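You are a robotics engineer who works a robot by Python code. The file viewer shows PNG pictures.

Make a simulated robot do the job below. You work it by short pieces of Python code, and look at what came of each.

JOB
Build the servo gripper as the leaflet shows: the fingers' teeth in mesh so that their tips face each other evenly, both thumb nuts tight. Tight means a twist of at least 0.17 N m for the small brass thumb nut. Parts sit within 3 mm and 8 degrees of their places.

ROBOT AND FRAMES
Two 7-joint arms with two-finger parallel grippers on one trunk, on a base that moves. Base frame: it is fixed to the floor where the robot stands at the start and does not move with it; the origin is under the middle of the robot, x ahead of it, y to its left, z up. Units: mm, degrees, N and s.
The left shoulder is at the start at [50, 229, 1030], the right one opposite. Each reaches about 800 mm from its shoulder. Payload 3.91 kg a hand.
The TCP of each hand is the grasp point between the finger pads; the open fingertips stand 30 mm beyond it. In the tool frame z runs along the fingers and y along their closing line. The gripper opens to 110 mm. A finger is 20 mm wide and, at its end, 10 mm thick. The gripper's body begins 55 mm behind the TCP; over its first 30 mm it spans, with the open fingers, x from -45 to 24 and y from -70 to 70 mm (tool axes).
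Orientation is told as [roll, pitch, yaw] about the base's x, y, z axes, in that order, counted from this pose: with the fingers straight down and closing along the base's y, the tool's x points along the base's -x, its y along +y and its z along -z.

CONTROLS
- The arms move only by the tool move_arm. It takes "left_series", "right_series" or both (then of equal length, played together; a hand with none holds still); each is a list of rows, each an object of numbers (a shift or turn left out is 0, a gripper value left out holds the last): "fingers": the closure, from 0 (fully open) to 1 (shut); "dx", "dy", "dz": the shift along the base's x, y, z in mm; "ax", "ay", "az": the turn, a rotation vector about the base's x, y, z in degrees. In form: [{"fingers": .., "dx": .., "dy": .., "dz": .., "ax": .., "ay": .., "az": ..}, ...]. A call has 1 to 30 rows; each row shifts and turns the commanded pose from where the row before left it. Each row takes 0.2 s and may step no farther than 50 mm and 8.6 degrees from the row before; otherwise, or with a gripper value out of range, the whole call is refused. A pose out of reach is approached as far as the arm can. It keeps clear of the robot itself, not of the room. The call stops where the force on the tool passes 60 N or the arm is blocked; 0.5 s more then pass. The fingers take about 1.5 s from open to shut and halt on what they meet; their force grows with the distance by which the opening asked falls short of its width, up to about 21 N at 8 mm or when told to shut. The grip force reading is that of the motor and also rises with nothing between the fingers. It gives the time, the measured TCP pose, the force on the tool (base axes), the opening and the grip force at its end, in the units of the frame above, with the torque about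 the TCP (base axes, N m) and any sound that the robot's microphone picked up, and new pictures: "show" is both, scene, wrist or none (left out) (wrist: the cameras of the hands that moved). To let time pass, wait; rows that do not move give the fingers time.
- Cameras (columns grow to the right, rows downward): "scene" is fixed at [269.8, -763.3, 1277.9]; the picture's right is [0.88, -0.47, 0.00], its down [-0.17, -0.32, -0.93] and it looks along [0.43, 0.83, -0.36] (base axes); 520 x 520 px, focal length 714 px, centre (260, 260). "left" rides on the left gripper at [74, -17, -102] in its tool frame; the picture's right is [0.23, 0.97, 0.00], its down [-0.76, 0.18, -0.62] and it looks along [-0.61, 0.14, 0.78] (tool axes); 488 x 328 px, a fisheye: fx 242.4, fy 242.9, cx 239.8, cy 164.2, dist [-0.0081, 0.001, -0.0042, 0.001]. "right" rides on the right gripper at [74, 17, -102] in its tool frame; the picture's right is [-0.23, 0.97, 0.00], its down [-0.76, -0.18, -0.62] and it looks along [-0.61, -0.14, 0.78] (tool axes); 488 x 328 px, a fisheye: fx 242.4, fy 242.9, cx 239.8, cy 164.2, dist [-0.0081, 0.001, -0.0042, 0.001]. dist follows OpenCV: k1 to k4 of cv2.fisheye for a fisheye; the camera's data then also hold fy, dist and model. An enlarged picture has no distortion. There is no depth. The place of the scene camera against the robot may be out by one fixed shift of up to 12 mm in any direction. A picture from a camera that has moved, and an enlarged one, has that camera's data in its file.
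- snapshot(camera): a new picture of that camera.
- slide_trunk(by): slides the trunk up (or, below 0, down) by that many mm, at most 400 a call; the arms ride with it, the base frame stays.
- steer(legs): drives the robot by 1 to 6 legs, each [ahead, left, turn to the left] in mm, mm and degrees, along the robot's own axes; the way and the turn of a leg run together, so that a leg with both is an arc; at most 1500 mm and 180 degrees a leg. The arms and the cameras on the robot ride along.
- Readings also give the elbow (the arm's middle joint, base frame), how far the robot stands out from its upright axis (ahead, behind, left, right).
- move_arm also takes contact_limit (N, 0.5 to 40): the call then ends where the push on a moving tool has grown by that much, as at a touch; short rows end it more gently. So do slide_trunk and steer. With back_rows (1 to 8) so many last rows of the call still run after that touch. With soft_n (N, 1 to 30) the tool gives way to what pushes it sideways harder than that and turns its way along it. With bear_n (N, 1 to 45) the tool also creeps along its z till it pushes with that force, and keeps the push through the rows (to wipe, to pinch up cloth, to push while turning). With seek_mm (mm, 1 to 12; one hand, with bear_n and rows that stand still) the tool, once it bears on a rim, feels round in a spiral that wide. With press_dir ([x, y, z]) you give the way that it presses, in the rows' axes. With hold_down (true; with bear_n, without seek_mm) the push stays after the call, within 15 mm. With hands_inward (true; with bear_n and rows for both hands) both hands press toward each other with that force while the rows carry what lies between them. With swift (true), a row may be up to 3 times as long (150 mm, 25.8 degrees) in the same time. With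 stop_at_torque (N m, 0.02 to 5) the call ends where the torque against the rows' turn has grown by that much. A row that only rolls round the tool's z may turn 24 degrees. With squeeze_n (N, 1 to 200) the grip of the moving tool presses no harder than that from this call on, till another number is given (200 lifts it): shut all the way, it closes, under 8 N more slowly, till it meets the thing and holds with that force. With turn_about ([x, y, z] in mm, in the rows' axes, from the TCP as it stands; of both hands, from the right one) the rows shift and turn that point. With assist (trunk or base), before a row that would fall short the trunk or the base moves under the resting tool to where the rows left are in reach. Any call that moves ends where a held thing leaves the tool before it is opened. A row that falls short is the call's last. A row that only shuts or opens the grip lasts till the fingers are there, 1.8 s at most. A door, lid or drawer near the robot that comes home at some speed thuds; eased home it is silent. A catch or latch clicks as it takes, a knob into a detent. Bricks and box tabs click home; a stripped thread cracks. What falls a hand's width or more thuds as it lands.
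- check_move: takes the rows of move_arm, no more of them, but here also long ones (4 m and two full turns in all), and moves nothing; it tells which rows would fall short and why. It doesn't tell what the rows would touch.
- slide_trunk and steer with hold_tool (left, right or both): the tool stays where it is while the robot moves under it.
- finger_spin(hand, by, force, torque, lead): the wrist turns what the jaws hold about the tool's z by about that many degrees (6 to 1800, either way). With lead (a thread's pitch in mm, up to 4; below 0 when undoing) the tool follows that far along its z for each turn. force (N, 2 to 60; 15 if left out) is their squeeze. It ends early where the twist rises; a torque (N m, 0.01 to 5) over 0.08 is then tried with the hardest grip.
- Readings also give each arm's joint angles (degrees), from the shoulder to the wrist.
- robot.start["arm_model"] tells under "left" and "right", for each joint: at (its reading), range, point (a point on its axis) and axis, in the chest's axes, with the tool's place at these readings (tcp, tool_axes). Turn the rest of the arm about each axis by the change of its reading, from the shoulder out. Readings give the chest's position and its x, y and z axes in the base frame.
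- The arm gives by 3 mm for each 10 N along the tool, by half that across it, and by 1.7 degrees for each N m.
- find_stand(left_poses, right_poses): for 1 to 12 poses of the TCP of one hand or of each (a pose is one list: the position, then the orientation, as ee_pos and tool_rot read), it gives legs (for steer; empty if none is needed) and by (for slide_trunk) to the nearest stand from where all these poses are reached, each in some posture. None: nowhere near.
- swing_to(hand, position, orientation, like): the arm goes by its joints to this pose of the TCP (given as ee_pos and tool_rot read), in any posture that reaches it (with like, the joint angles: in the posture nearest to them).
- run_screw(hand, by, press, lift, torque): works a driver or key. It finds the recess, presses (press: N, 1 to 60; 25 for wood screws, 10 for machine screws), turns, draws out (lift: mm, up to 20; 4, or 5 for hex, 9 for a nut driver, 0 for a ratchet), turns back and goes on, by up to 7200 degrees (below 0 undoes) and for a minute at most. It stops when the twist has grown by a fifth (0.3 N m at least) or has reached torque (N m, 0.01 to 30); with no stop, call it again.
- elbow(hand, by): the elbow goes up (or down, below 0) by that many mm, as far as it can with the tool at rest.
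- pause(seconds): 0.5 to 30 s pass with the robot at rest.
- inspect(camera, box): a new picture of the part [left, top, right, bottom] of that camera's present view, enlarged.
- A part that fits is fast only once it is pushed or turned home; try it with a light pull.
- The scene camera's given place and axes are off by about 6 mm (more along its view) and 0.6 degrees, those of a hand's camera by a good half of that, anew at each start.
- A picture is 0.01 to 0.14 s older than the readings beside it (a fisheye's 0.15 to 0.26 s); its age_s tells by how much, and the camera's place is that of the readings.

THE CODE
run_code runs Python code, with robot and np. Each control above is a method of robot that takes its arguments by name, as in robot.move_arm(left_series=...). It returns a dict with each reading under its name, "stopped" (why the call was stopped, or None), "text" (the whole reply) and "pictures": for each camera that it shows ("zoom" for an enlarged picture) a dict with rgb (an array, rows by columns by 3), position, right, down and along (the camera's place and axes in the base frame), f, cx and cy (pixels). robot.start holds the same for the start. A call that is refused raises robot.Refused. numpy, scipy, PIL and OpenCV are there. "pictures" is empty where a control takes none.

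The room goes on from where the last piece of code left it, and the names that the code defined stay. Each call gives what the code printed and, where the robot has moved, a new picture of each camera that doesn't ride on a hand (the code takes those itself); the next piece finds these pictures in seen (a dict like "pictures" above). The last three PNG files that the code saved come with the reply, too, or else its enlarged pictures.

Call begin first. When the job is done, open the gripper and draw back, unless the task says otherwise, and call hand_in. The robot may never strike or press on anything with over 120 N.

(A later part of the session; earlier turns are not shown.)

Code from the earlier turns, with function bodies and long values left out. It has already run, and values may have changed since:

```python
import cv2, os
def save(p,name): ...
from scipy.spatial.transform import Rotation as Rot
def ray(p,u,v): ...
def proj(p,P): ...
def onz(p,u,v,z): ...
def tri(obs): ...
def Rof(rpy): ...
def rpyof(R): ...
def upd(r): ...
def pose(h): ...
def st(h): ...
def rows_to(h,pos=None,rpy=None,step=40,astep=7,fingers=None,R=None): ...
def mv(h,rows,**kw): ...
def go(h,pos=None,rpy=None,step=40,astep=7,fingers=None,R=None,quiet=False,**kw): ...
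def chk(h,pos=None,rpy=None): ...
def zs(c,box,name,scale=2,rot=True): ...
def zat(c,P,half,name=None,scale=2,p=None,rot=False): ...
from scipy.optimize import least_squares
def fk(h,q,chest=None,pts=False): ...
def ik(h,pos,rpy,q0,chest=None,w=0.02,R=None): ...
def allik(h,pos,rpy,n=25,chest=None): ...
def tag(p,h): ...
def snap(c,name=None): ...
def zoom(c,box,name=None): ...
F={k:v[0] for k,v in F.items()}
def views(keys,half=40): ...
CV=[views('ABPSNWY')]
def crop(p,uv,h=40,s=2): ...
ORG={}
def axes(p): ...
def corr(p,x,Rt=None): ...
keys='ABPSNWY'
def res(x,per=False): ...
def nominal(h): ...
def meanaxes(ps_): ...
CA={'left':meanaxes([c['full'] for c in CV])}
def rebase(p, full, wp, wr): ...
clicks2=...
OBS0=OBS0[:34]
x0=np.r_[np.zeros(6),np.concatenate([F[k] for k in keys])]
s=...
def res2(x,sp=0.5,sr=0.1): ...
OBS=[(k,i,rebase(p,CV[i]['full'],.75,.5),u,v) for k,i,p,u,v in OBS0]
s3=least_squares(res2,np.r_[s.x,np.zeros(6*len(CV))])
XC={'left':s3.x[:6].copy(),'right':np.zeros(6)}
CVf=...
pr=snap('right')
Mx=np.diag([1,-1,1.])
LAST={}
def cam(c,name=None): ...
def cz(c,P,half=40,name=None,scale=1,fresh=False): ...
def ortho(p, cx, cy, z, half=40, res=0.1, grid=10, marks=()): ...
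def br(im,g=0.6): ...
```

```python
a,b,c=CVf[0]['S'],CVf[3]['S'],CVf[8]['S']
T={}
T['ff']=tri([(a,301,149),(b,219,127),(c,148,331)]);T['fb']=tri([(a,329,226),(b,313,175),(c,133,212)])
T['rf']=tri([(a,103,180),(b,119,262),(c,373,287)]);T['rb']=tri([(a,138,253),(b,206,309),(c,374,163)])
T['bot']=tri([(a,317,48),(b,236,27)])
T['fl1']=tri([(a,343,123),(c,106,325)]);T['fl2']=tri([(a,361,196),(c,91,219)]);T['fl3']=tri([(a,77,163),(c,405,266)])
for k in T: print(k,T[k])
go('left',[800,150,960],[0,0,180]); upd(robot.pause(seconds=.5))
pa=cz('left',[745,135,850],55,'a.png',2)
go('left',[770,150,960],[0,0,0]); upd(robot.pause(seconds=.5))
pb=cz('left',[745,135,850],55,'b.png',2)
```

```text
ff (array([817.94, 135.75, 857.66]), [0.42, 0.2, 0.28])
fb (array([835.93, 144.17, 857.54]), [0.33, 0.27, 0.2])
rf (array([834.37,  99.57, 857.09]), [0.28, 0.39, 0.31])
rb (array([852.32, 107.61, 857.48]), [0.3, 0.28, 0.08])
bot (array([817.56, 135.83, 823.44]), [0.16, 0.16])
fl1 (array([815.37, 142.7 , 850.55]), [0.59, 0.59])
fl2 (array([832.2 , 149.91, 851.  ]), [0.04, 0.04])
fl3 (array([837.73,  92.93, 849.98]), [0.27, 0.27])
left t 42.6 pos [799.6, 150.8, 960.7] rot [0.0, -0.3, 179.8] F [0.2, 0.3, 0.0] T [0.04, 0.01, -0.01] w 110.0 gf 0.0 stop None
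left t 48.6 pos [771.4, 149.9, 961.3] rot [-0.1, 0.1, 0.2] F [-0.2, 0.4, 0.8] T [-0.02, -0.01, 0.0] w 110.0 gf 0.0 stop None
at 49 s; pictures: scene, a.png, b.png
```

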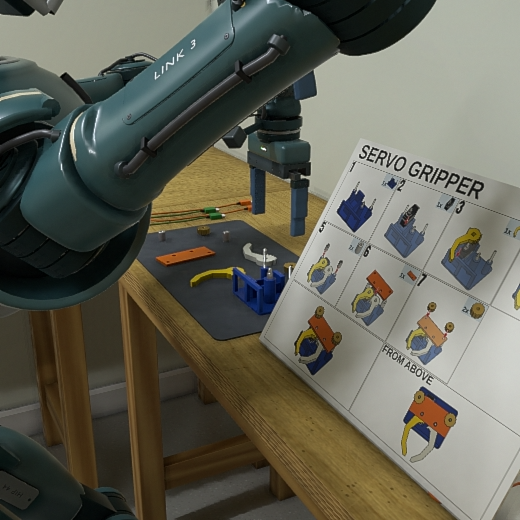

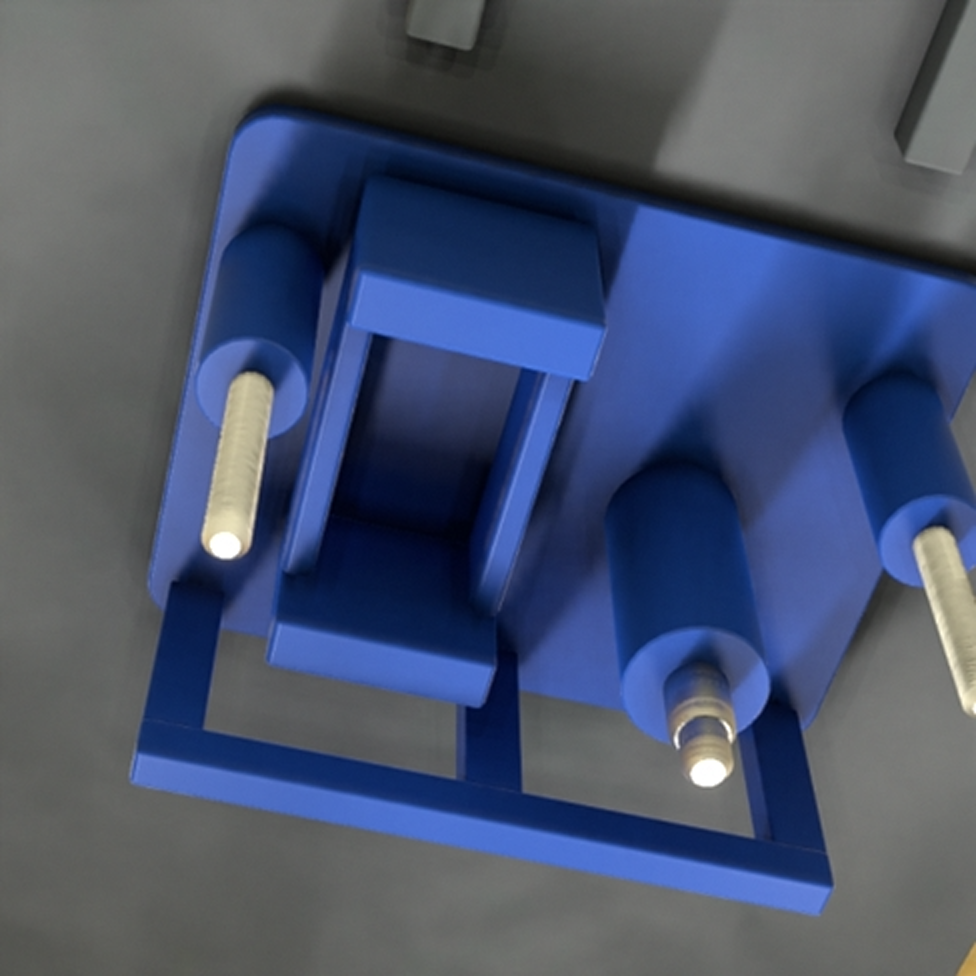

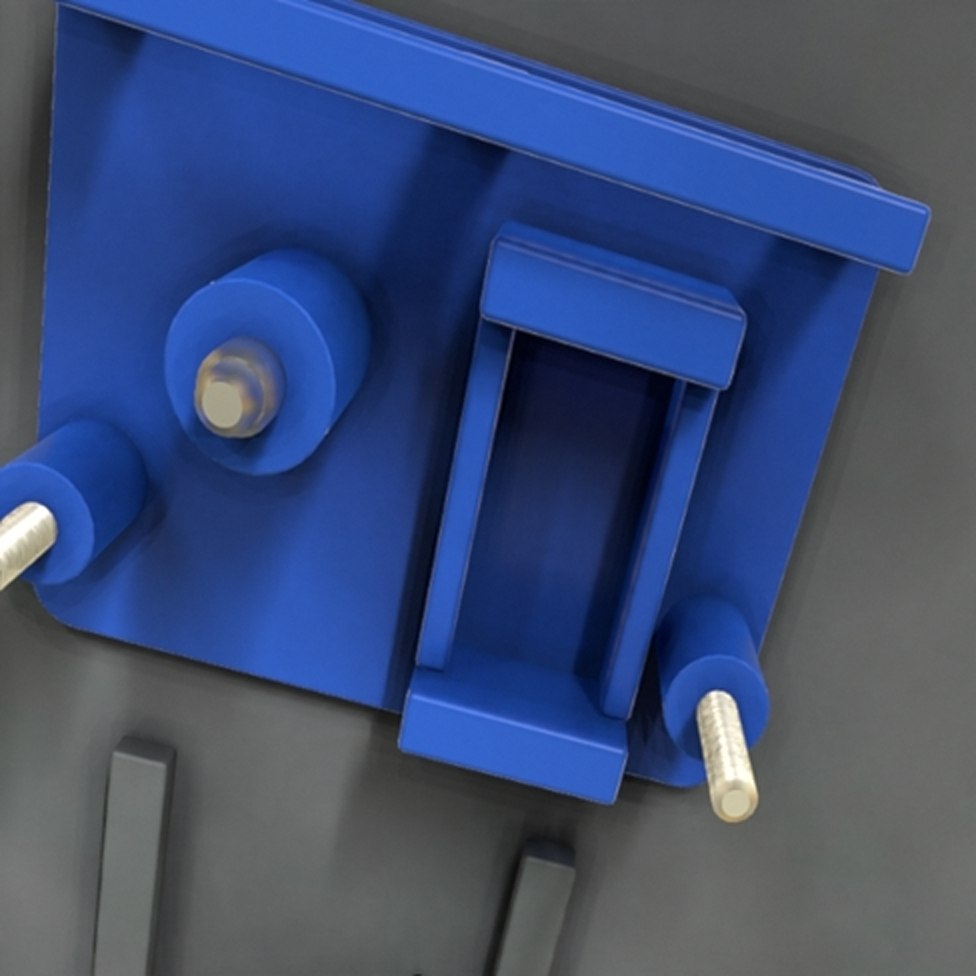

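```python
def h2(u,v): return ((u+.5)/2-.5,(v+.5)/2-.5)
def resect(p,obs):
    # shift the camera so that known points agree (with a prior)
    def f(x):
        q=dict(p);q['position']=p['position']+x
        return np.r_[np.concatenate([proj(q,P)[0]-uv for P,uv in obs])/0.7,x/0.5]
    x=least_squares(f,np.zeros(3)).x; q=dict(p);q['position']=p['position']+x; print('resect',x); return q
pa2=resect(pa,[(F['A'],h2(225,545)),(F['P'],h2(708,771))]); pb2=resect(pb,[(F['A'],h2(735,803)),(F['P'],h2(221,405))])
G={}
for k,u,w in [('back_in_L',(349,326),(626,757)),('back_in_R',(589,379),(407,702)),('back_out_L',(356,268),(614,803)),('back_out_R',(605,325),(399,747)),
 ('front_in_L',(274,620),(726,389)),('front_in_R',(495,665),(481,316)),('front_out_L',(267,664),(745,315)),('front_out_R',(484,706),(493,243)),
 ('rail_in_L',(135,752),(909,274)),('rail_out_L',(130,781),(930,210)),('postP',(695,688),(250,376)),('postA',(252,388),(715,709))]:
    G[k]=tri([(pa2,*h2(*u)),(pb2,*h2(*w))]); print(k,G[k])
def atxy(p,uv,axis,val):
    o,d=ray(p,*uv); return o+d*(val-o[axis])/d[axis]
xb=G['back_in_L'][0][0]; xf=G['front_in_L'][0][0]
print('side wall top @back',[atxy(pb2,h2(*uv),0,xb) for uv in[(417,664),(445,669),(601,709),(628,717)]])
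print('side wall top @front',[atxy(pa2,h2(*uv),0,xf) for uv in[(282,571),(315,573),(474,608),(497,616)]])
print('floor',atxy(pa2,h2(330,515),0,xf),atxy(pa2,h2(472,541),0,xf))
print('post r',[onz(pb2,*h2(*uv),G['postP'][0][2]) for uv in[(165,370),(335,385)]],[onz(pb2,*h2(*uv),G['postA'][0][2]) for uv in[(663,705),(768,715)]])
```

```text
resect [ 0.02 -0.53  0.22]
resect [ 0.24 -0.29  0.21]
back_in_L (array([766.8 , 155.46, 853.65]), [0.1, 0.1])
back_in_R (array([766.71, 127.28, 853.74]), [0.08, 0.08])
back_out_L (array([773.29, 155.81, 852.38]), [0.12, 0.12])
back_out_R (array([772.95, 127.14, 852.28]), [0.02, 0.02])
front_in_L (array([724.68, 156.31, 852.88]), [0.22, 0.22])
front_in_R (array([724.45, 127.94, 853.11]), [0.01, 0.01])
front_out_L (array([717.48, 156.13, 852.58]), [0.05, 0.05])
front_out_R (array([717.66, 127.78, 853.01]), [0.06, 0.06])
rail_in_L (array([709.14, 170.25, 864.5 ]), [0.2, 0.2])
rail_out_L (array([703.63, 170.38, 863.72]), [0.08, 0.08])
postP (array([734.4 , 105.49, 863.94]), [0.03, 0.03])
postA (array([757.76, 164.63, 855.74]), [0.06, 0.06])
side wall top @back [array([766.8 , 127.07, 837.09]), array([766.8 , 130.8 , 836.17]), array([766.8 , 152.38, 836.33]), array([766.8 , 156.17, 836.83])]
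side wall top @front [array([724.68, 156.32, 841.82]), array([724.68, 152.03, 840.79]), array([724.68, 130.72, 841.63]), array([724.68, 127.62, 842.43])]
floor [724.68 150.83 826.18] [724.68 130.97 825.51]
post r [array([735.99,  96.71, 863.94]), array([733.06, 114.41, 863.94])] [array([758.85, 158.17, 855.74]), array([756.89, 171.18, 855.74])]
at 49 s; pictures: none, as the robot has not moved
```

```python
def fing(h,w,**kw):
    f=float(np.clip(1-w/110.,0,1))
    r=mv(h,[{'fingers':f}],**kw); return r
go('left',[690,300,900],[0,0,90],fingers=1.0)
go('left',[690,295,866],[0,0,90])
upd(robot.pause(seconds=.5)); st('left')
pt=cam('left','a.png')
tipz=cz('left',pose('left')[0]+[0,0,-30],40,'b.png',2)
print(proj(tipz,[pose('left')[0]+pose('left')[1]@np.array([x,y,30]) for x,y in[(10,0),(10,-10),(10,10),(-10,0)]])*2)
```

```text
left t 52.2 pos [688.4, 300.5, 899.2] rot [-0.1, 0.6, 89.9] F [0.2, -0.4, -0.7] T [0.0, 0.05, -0.03] w 0.0 gf 16.5 stop None
left t 52.8 pos [690.1, 294.8, 865.5] rot [0.1, -0.3, 90.0] F [-0.1, 0.7, 0.1] T [0.02, 0.02, -0.03] w 0.0 gf 16.5 stop None
left t 53.3 pos [690.1, 294.6, 865.6] rot [0.1, -0.3, 90.0] F [0.6, 0.1, 0.9] T [0.01, -0.03, 0.0] w 0.0 gf 16.6 stop None
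[[532.92 342.94]
 [337.27 299.51]
 [724.73 385.52]
 [446.21 673.24]]
at 53 s; pictures: scene, a.png, b.png
```

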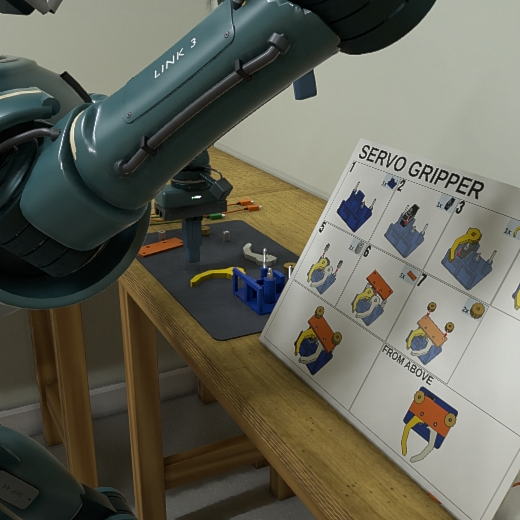

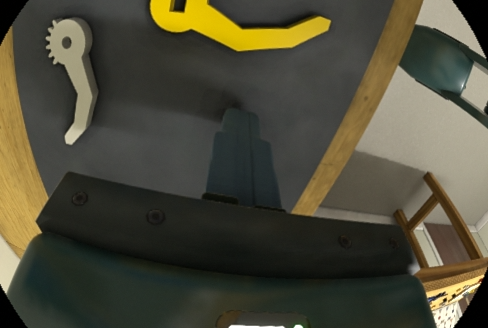

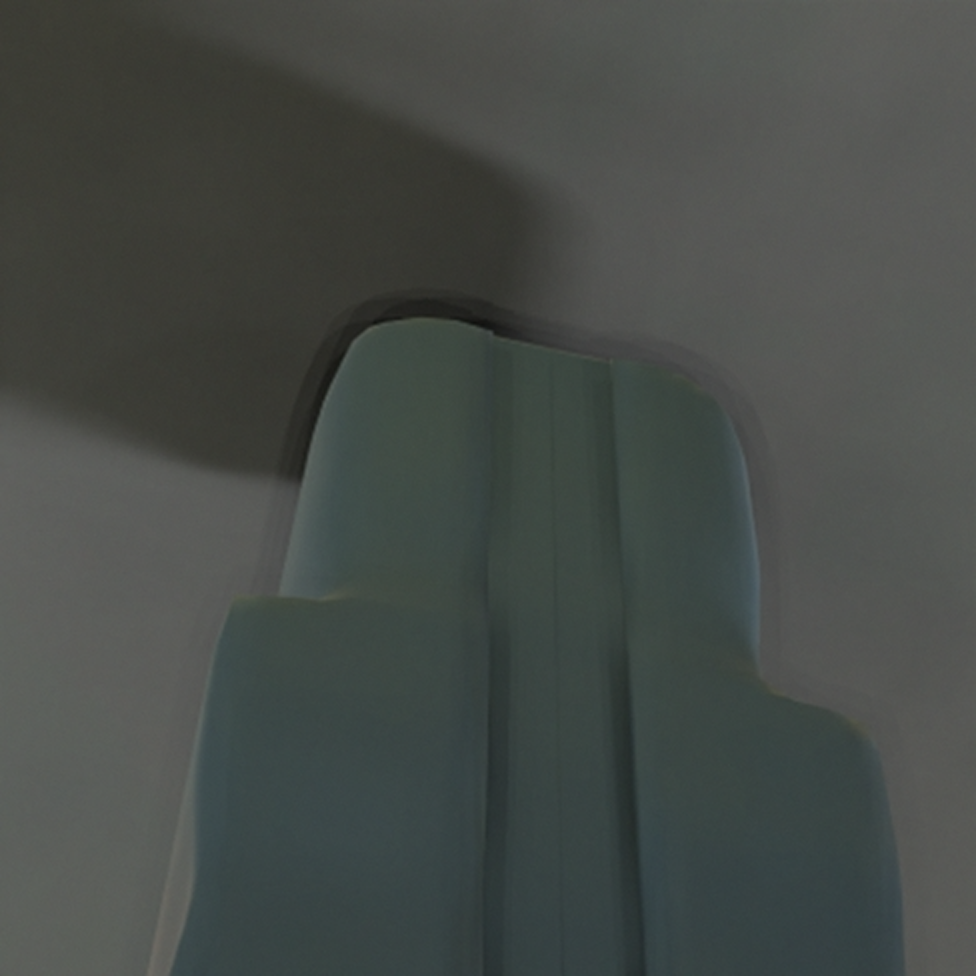

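```python
def toolcam(z,raw):
    # picture with its camera data in the tool frame (no pose noise)
    h=raw['h']; q=corr(rebase(z,raw,1,1),XC[h]); R=raw['tR']
    q['position']=R.T@(q['position']-raw['tp'])
    for k in('right','down','along'): q[k]=R.T@q[k]
    return q
def tz(c,Pt,half=40,name=None,scale=2):
    raw=snap(c); f=toolcam(raw,raw)
    z=zat(c,Pt,half,name,scale,p=f); return toolcam(z,raw)
zt=tz('left',[0,0,30])
print('seam',onz(tipz,*h2(551,349),835.6), atxy(zt,proj(zt,[10,0,30])[0],2,30))
raw=LAST['left']; zz=zat('left',pose('left')[0]+[0,0,-30],40,p=pt); zt=toolcam(zz,raw)
print('seam in tool',atxy(zt,h2(551,349),2,30),atxy(zt,h2(551,349),0,10),'step',atxy(zt,h2(235,599),0,10),atxy(zt,h2(860,725),0,10))
r=mv('left',[{'dz':-1}]*17,contact_limit=2); st('left')
upd(robot.pause(seconds=.5)); st('left'); print(cam('left')['position']-pose('left')[1]@(nominal('left')+XC['left'][:3]))
```

```text
seam [689.12 284.82 835.6 ] [10.  0. 30.]
seam in tool [ 9.82  0.37 30.  ] [10.    0.32 29.61] step [ 10.   -13.27   0.05] [10.   13.61  0.23]
left t 56.8 pos [691.8, 294.7, 853.5] rot [0.1, -0.3, 90.0] F [-0.6, -0.3, 0.5] T [-0.01, -0.01, 0.03] w 0.0 gf 16.5 stop stopped in row 15 (left hand): the force on the tool changed by as much as was asked; the commanded pose now lies on the row's line, as far along as the tool got
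left t 57.3 pos [690.7, 295.0, 853.4] rot [0.1, -0.3, 90.0] F [-0.6, 0.3, -0.7] T [0.02, -0.01, -0.02] w 0.0 gf 16.7 stop None
[690.66 295.07 853.06]
at 57 s; pictures: scene, 179_zoom.png, 180_zoom.png
```

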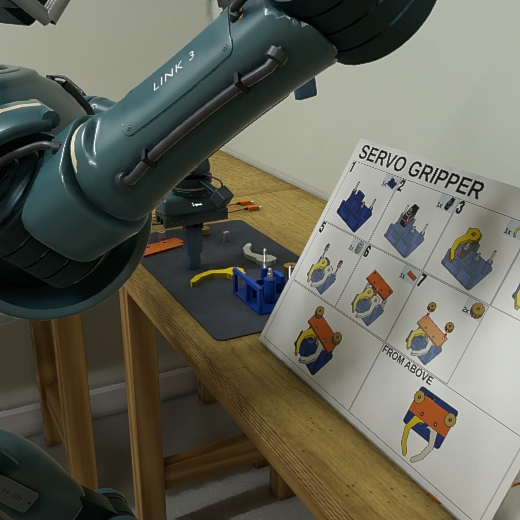

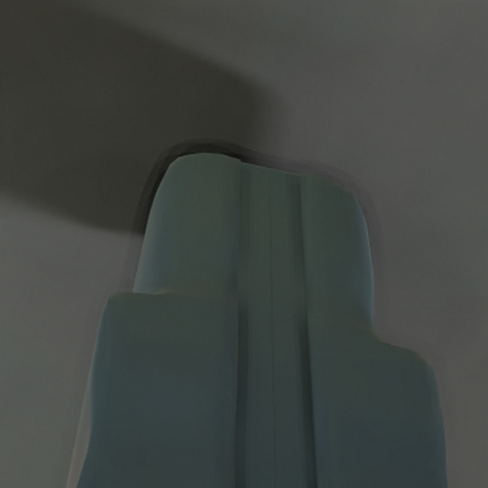

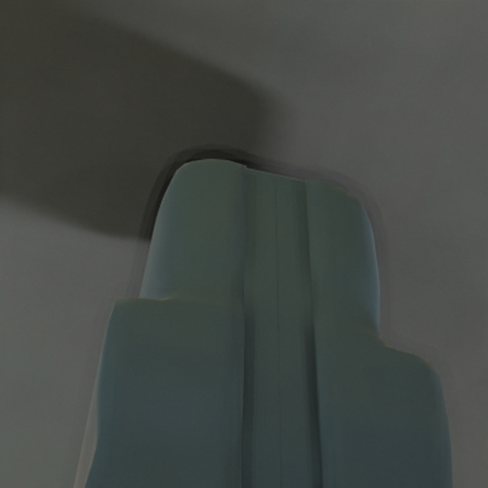

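```python
def fw(w): return float(np.clip(1-w/110.,0,1))
go('left',[690,295,940],[0,0,100])
go('left',[832.2,128.25,940],[0,0,114.3],fingers=fw(44))
go('left',[832.2,128.25,912],[0,0,114.3])
upd(robot.pause(seconds=.5)); st('left')
cam('left','a.png')
def overlay(z,polys,name,scale=2,g=0.7,pts=()):
    im=cv2.resize(br(z['rgb'],g),None,fx=scale,fy=scale,interpolation=cv2.INTER_CUBIC)
    for P in polys:
        uv=(proj(z,P)+.5)*scale-.5
        cv2.polylines(im,[np.round(uv*16).astype(np.int32)],True,(0,255,0),1,cv2.LINE_AA,4)
    for P in pts:
        uv=((proj(z,P)+.5)*scale-.5)[0]; cv2.drawMarker(im,(int(round(uv[0])),int(round(uv[1]))),(255,0,0),cv2.MARKER_CROSS,13,1)
    if name: save(im,name)
    return im
def rect(cx,cy,z,a,b,ang=0):
    c,s_=np.cos(np.radians(ang)),np.sin(np.radians(ang))
    return np.array([[cx+c*i*a/2-s_*j*b/2,cy+s_*i*a/2+c*j*b/2,z] for i,j in[(1,1),(1,-1),(-1,-1),(-1,1)]])
def circ(c,r,n=40):
    t=np.linspace(0,2*np.pi,n,endpoint=False); return np.stack([c[0]+r*np.cos(t),c[1]+r*np.sin(t),np.full(n,c[2])],1)
zt=tz('left',[7,0,55],45)
_=overlay(zt,[rect(7.1,0,912-857.4,40,20)],'b.png',pts=[[-2.9,0,912-876.4]])
```

```text
left t 58.4 pos [690.7, 297.2, 940.5] rot [-0.3, 0.0, 100.0] F [0.6, 0.5, 0.4] T [0.01, -0.04, -0.02] w 0.0 gf 16.5 stop None
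left t 60.1 pos [832.1, 125.4, 938.3] rot [0.3, -0.3, 114.0] F [0.2, -0.1, 0.4] T [-0.01, 0.0, -0.02] w 43.9 gf 0.1 stop None
left t 60.7 pos [832.5, 129.0, 915.0] rot [-0.1, 0.1, 114.4] F [0.4, 0.3, 0.7] T [-0.02, -0.05, 0.03] w 43.9 gf 0.1 stop None
left t 61.2 pos [832.2, 129.3, 914.9] rot [-0.1, 0.1, 114.4] F [0.4, -0.5, 0.8] T [0.01, -0.03, -0.02] w 43.9 gf 0.1 stop None
at 61 s; pictures: scene, a.png, b.png
```

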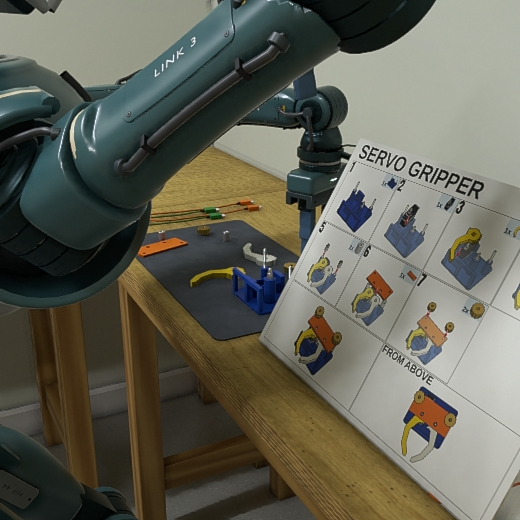

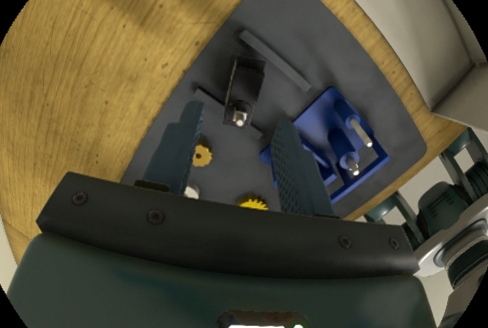

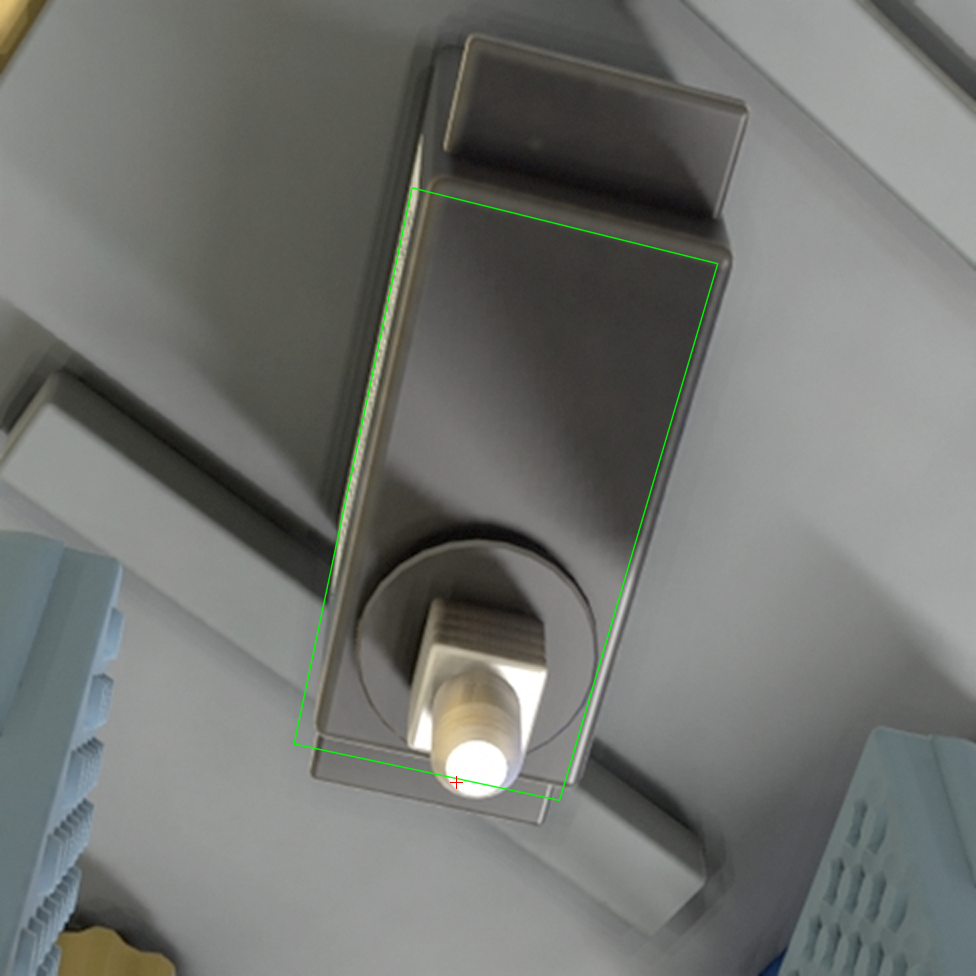

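```python
def rel(h,d=(0,0,0),rv=(0,0,0),step=20,astep=6,tool=False,hold=0,quiet=False,**kw):
    d=np.array(d,float); rv=np.array(rv,float)
    if tool: d=pose(h)[1]@d
    n=int(max(1,np.ceil(np.linalg.norm(d)/step-1e-9),np.ceil(np.linalg.norm(rv)/astep-1e-9)))
    row=dict(zip(('dx','dy','dz','ax','ay','az'),[float(x) for x in np.r_[d,rv]/n]))
    r=mv(h,[dict(row) for _ in range(n)]+[{'dx':0.}]*hold,**kw)
    if not quiet: st(h)
    return r
tip=atxy(zt,h2(476,767),2,38.5); print(tip)
rel('left',[tip[0]+2.9,tip[1]-0.3,39.5],tool=True,step=10,hold=2)
zt=tz('left',[7,0,12],55)
zc=pose('left')[0][2]
_=overlay(zt,[rect(7.1,0.3,zc-857.4,40,20)],'b.png',pts=[[-2.9,0.3,zc-876.4]])
```

```text
[-3.1  1.4 38.5]
left t 62.4 pos [831.5, 128.4, 873.5] rot [-0.1, 0.1, 114.4] F [0.7, -0.5, 0.9] T [0.02, -0.02, 0.0] w 43.9 gf 0.1 stop None
at 62 s; pictures: scene, b.png
```

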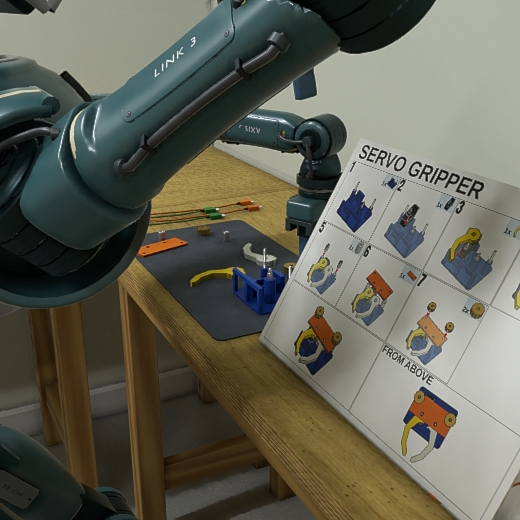

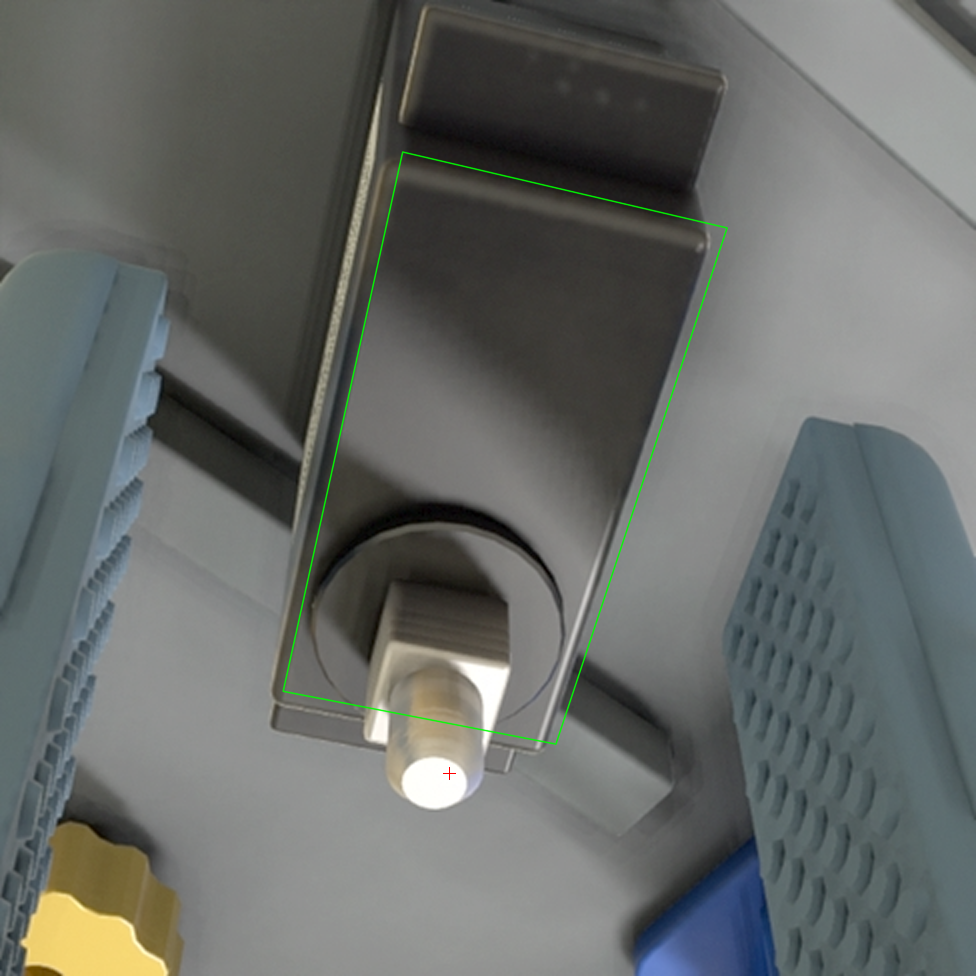

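```python
rel('left',[-0.7,-0.7,0],tool=True,hold=1)
r=mv('left',[{'fingers':1.0}],squeeze_n=18); st('left')
upd(robot.pause(seconds=.5)); st('left'); zg=pose('left')[0][2]
zt0=tz('left',[7,0,12],55)
_=overlay(zt0,[rect(7.1,0.3,zg-857.4,40,20)],'a.png',pts=[[-2.9,0.3,zg-876.4]])
rel('left',[0,0,20],step=5); rel('left',[0,0,60],hold=2)
zt1=tz('left',[7,0,12],55)
_=overlay(zt1,[rect(7.1,0.3,zg-857.4,40,20)],'b.png',pts=[[-2.9,0.3,zg-876.4]])
```

```text
left t 62.9 pos [831.9, 129.0, 873.4] rot [-0.1, 0.1, 114.4] F [0.0, -0.8, -0.4] T [0.01, 0.03, -0.03] w 43.9 gf 0.1 stop None
left t 64.2 pos [831.9, 129.0, 873.3] rot [-0.1, 0.1, 114.4] F [0.0, -0.4, 0.1] T [0.01, 0.0, -0.03] w 19.5 gf 16.7 stop None
left t 64.7 pos [831.9, 129.0, 873.3] rot [-0.1, 0.1, 114.4] F [0.1, 0.0, 0.1] T [0.0, 0.0, -0.01] w 19.2 gf 16.3 stop None
left t 65.9 pos [830.7, 129.3, 893.3] rot [-0.1, 0.1, 114.4] F [-0.9, -0.7, -0.3] T [0.03, 0.0, 0.02] w 19.2 gf 16.7 stop None
left t 67.0 pos [830.9, 127.9, 954.3] rot [-0.1, 0.1, 114.4] F [-0.5, -0.6, -0.9] T [-0.03, 0.02, -0.01] w 19.2 gf 16.3 stop None
at 67 s; pictures: scene, a.png, b.png
```

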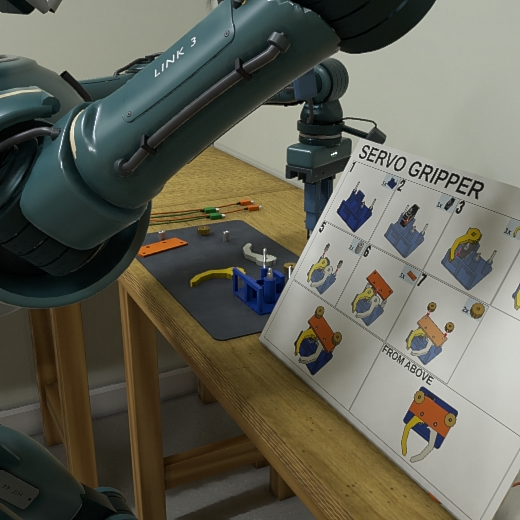

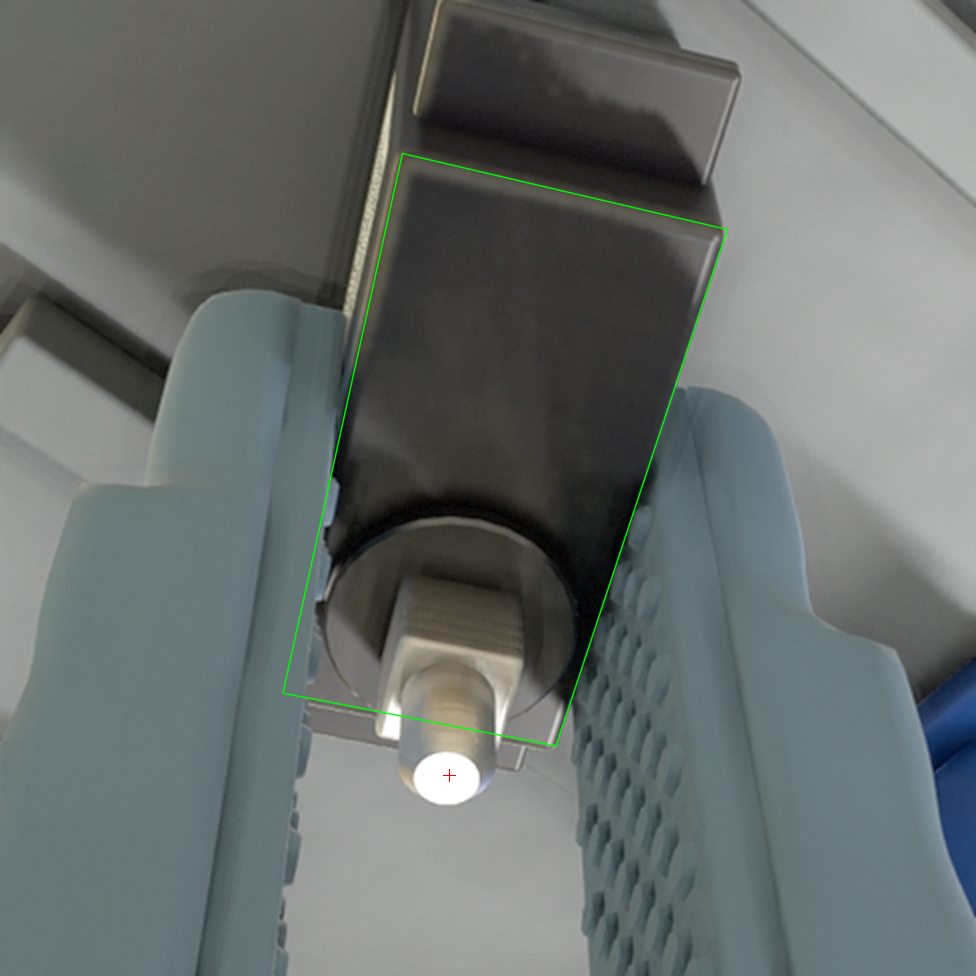

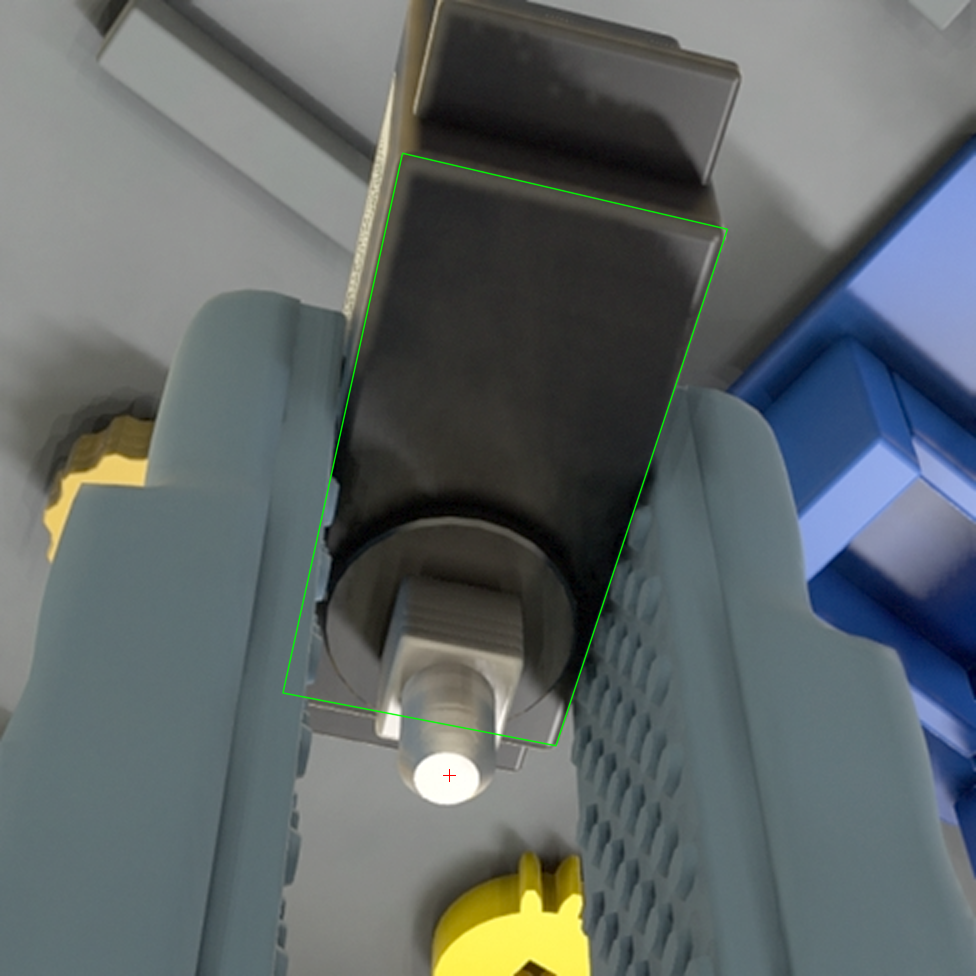

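```python
def settle(h,pos,rpy=None,R=None,tol=0.8,n=2):
    for i in range(n):
        p,Rc=pose(h); d=np.array(pos)-p
        Rt=Rof(rpy) if rpy is not None else (R if R is not None else Rc)
        rv=Rot.from_matrix(Rt@Rc.T).as_rotvec(degrees=True)
        if np.abs(d).max()<tol and np.abs(rv).max()<.35: break
        rel(h,d,rv,hold=1,quiet=True)
    st(h)
go('left',[738.65,142.0,954],[0,0,179.0],step=25,astep=6)
settle('left',[738.65,142.0,954],[0,0,179.0])
rel('left',[0,0,-44],step=10,hold=2)
def w2t(h,P):
    p,R=pose(h); return (np.array(P)-p)@R
cam('left','a.png')
def tips(h,ks,half=20,name='b.png',rad={'A':1.5,'B':1.5,'P':1.85,'S':1.85}):
    ims=[];zs_={}
    for k in ks:
        Pt=w2t(h,F[k]); z=tz(h,Pt,half); zs_[k]=z
        ims.append(overlay(z,[],None,1,1.,pts=[Pt]))
    save(np.hstack(ims),name); return zs_
zz=tips('left','APB')
```

```text
left t 69.7 pos [738.8, 143.0, 954.3] rot [0.0, 0.0, 178.9] F [0.1, -0.4, 0.2] T [-0.02, -0.02, -0.05] w 19.2 gf 16.0 stop None
left t 70.7 pos [737.4, 143.8, 953.1] rot [0.0, 0.0, 179.4] F [1.0, -0.6, -0.9] T [-0.02, -0.04, 0.01] w 19.2 gf 16.6 stop None
left t 72.2 pos [738.0, 142.8, 908.8] rot [0.0, 0.0, 179.4] F [0.7, 0.0, -0.3] T [0.05, -0.04, 0.0] w 19.2 gf 16.6 stop None
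at 72 s; pictures: scene, a.png, b.png
```

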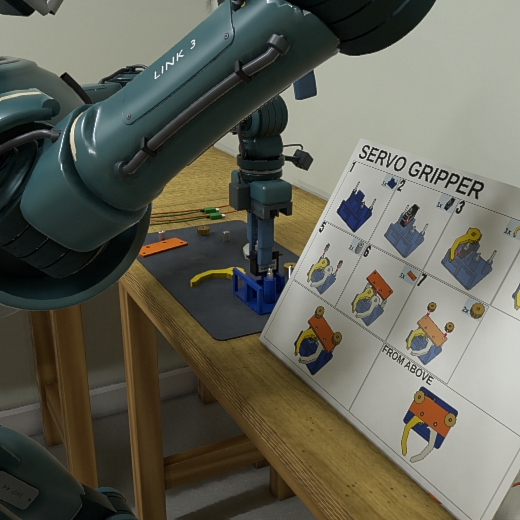

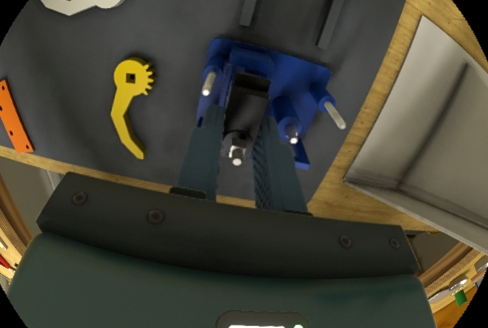

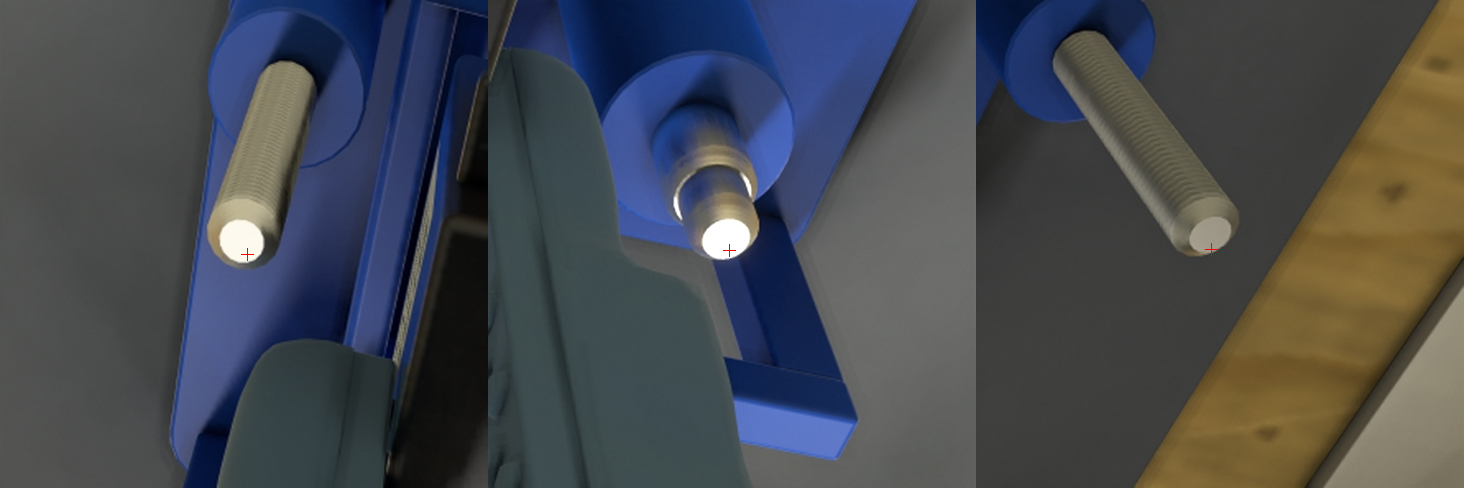

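```python
RAD={'A':1.5,'B':1.5,'P':1.85,'S':1.85}
def finddisc(z,P,r,search=35,nrm=None):
    # best match of the flat end's outline: strong edge on the ellipse, flat inside
    g=cv2.GaussianBlur(z['rgb'].astype(np.float32),(0,0),1.2).mean(2)
    c=proj(z,P)[0]; e=proj(z,circ(P,r,36))-c
    def samp(c0,k):
        q=(c0[:,None,:]+k*e[None]).astype(np.float32); return cv2.remap(g,q[...,0],q[...,1],cv2.INTER_LINEAR,borderMode=cv2.BORDER_REPLICATE)
    def score(c0):
        ins=np.concatenate([samp(c0,k) for k in(.3,.55,.8)],1); m=ins.mean(1,keepdims=True)
        return np.minimum(np.abs(samp(c0,1.17)-m),25).mean(1)-3*np.abs(ins-m).mean(1)+0.02*m[:,0]
    best=c
    for rg,stp in((search,2),(2.5,.25)):
        a=np.arange(-rg,rg+.01,stp); C=best+np.stack(np.meshgrid(a,a),-1).reshape(-1,2); sc=score(C)
        best=C[sc>sc.max()-(.3 if stp<1 else 1e-9)].mean(0)
    return best,sc.max(),best+e
def locate(h,ks='APB',name='b.png',half=20,zsig=0.6,manual=None):
    p0,Rm=pose(h); obs=[]; ims=[]
    for k in ks:
        Pt=w2t(h,F[k]); z=tz(h,Pt,half)
        zw=dict(z); zw['position']=p0+Rm@z['position']
        for a in('right','down','along'): zw[a]=Rm@z[a]
        uv,sc,el=finddisc(zw,F[k],RAD[k]); obs.append((z,F[k],uv))
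        im=z['rgb'].copy(); cv2.polylines(im,[np.round(el*16).astype(np.int32)],True,(255,0,0),1,cv2.LINE_AA,4); cv2.putText(im,'%s %.0f'%(k,sc),(150,165),0,.5,(0,255,0),1)
        ims.append(im[144:344,144:344])
    def f(x):
        R=Rot.from_rotvec(np.radians(x[3:])).as_matrix()@Rm
        return np.r_[np.concatenate([proj(z,(P-p0-x[:3])@R)[0]-uv for z,P,uv in obs])/1.5,x[:2]/1.5,x[2]/zsig,x[3:5]/.15,x[5]/.4]
    s=least_squares(f,np.zeros(6)); R=Rot.from_rotvec(np.radians(s.x[3:])).as_matrix()@Rm
    if name: save(np.hstack(ims),name)
    print('located',p0+s.x[:3],rpyof(R),'d',s.x[:3],'res px',(s.fun[:2*len(obs)]*1.5).round(1))
    return p0+s.x[:3],R
p,R=locate('left')
print('servo centre',p+R@np.array([7.0,.2,50]))
```

```text
code32:15: RuntimeWarning: Mean of empty slice.
  best=C[sc>sc.max()-(.3 if stp<1 else 1e-9)].mean(0)
numpy/_core/_methods.py:136: RuntimeWarning: invalid value encountered in divide
  ret = um.true_divide(
code32:24: RuntimeWarning: invalid value encountered in cast
  im=z['rgb'].copy(); cv2.polylines(im,[np.round(el*16).astype(np.int32)],True,(255,0,0),1,cv2.LINE_AA,4); cv2.putText(im,'%s %.0f'%(k,sc),(150,165),0,.5,(0,255,0),1)
Traceback (most recent call last):
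  File "code32", line 33, in <module>
    p,R=locate('left')
        ~~~~~~^^^^^^^^
  File "code32", line 29, in locate
    s=least_squares(f,np.zeros(6)); R=Rot.from_rotvec(np.radians(s.x[3:])).as_matrix()@Rm
ValueError: Residuals are not finite in the initial point.
at 72 s; pictures: 220_zoom.png, 222_zoom.png, 224_zoom.png
```

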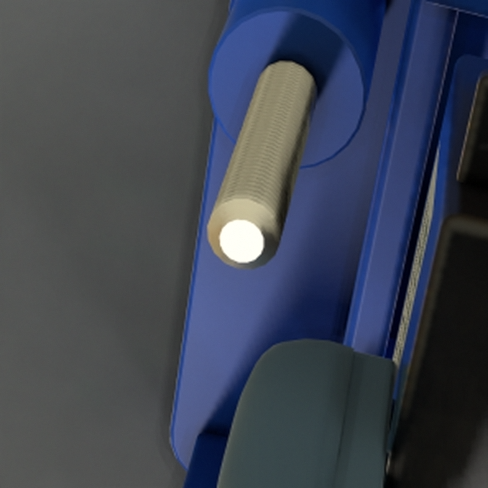

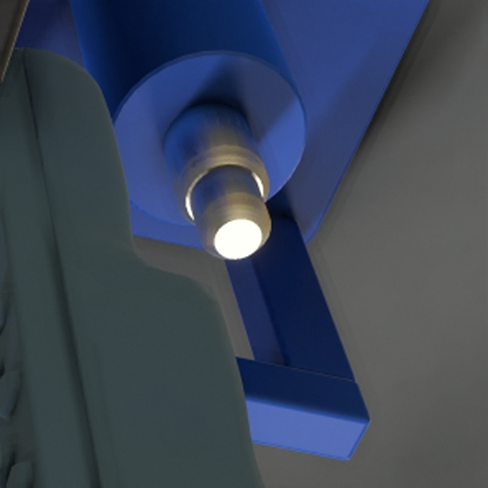

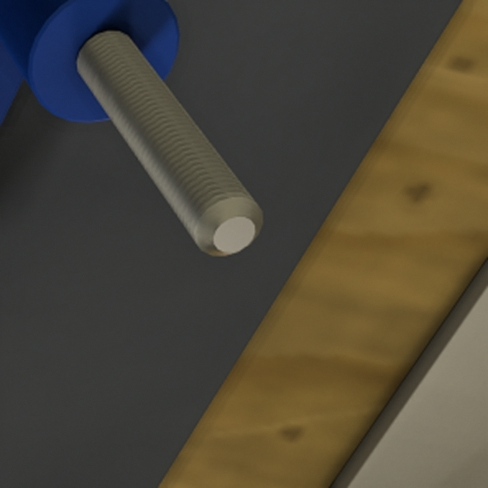

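```python
def finddisc(z,P,r,search=35):
    g=cv2.GaussianBlur(z['rgb'].astype(np.float32),(0,0),1.2).mean(2)
    c=proj(z,P)[0]; e=proj(z,circ(P,r,36))-c
    def samp(c0,k):
        q=(c0[:,None,:]+k*e[None]).astype(np.float32); return cv2.remap(g,np.ascontiguousarray(q[...,0]),np.ascontiguousarray(q[...,1]),cv2.INTER_LINEAR,borderMode=cv2.BORDER_REPLICATE).astype(float)
    def score(c0):
        ins=np.concatenate([samp(c0,k) for k in(.3,.55,.8)],1); m=ins.mean(1,keepdims=True)
        return np.minimum(np.abs(samp(c0,1.17)-m),25).mean(1)-3*np.abs(ins-m).mean(1)+0.02*m[:,0]
    best=c
    for rg,stp in((search,2),(3,.25)):
        a=np.arange(-rg,rg+.01,stp); C=best+np.stack(np.meshgrid(a,a),-1).reshape(-1,2); sc=score(C)
        best=C[sc>=sc.max()-(.5 if stp<1 else 0)].mean(0)
    return best,sc.max(),best+e
p,R=locate('left')
print('servo centre',p+R@np.array([7.0,.2,50]))
```

```text
located [737.24 142.28 909.13] [  0.02  -0.01 179.36] d [-0.76 -0.52  0.33] res px [-0.1 -0.1  0.   0.3  0.1 -0.1]
servo centre [744.23 141.99 859.13]
at 72 s; pictures: b.png
```

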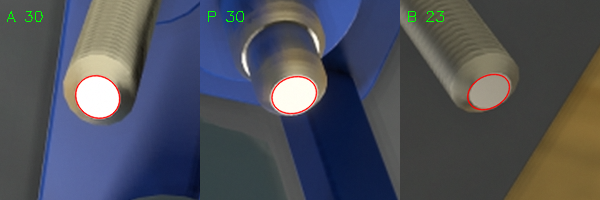

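```python
def align(h,pt,target,yaw,ks='APB',tol=0.3,n=3,ytol=0.4,**kw):
    for i in range(n+1):
        p,R=locate(h,ks,**kw); c=p+R@np.array(pt); d=np.array(target)-c
        dy=0 if yaw is None else (yaw-rpyof(R)[2]+180)%360-180
        print('  err',d,round(dy,2))
        if (np.hypot(*d[:2])<tol and abs(d[2])<1 and abs(dy)<ytol) or i==n: break
        if abs(dy)<ytol*.7: dy=0
        d=d-(Rot.from_euler('z',dy,degrees=True).as_matrix()-np.eye(3))@(R@np.array(pt))
        rel(h,d,[0,0,dy],step=3,hold=2,quiet=True)
    return p,R
p,R=align('left',[7,.2,50],[745.5,141.75,855.5],179.02)
_=cz('scene',[745,141,855],22,'a.png',2)
```

```text
located [737.24 142.28 909.13] [  0.02  -0.01 179.36] d [-0.76 -0.52  0.33] res px [-0.1 -0.1  0.   0.3  0.1 -0.1]
  err [ 1.27 -0.23 -3.63] -0.34
located [738.02 143.43 905.13] [ -0.02  -0.01 178.85] d [ 0.12  1.03 -0.07] res px [ 0.1  0.  -0.4  0.3  0.1 -0.3]
  err [ 0.5  -1.35  0.37] 0.17
located [739.24 141.31 905.54] [  0.03  -0.04 178.83] d [-1.66 -0.49 -0.66] res px [ 0.9  0.3 -1.5  0.7  0.3 -1. ]
  err [-0.7   0.81 -0.03] 0.19
located [737.58 142.44 905.7 ] [ -0.05  -0.02 178.85] d [-1.72 -0.76 -0.7 ] res px [ 0.6  0.3 -0.3 -0.  -0.3 -0.4]
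  err [ 0.94 -0.4  -0.19] 0.17
at 75 s; pictures: scene, b.png, a.png
```

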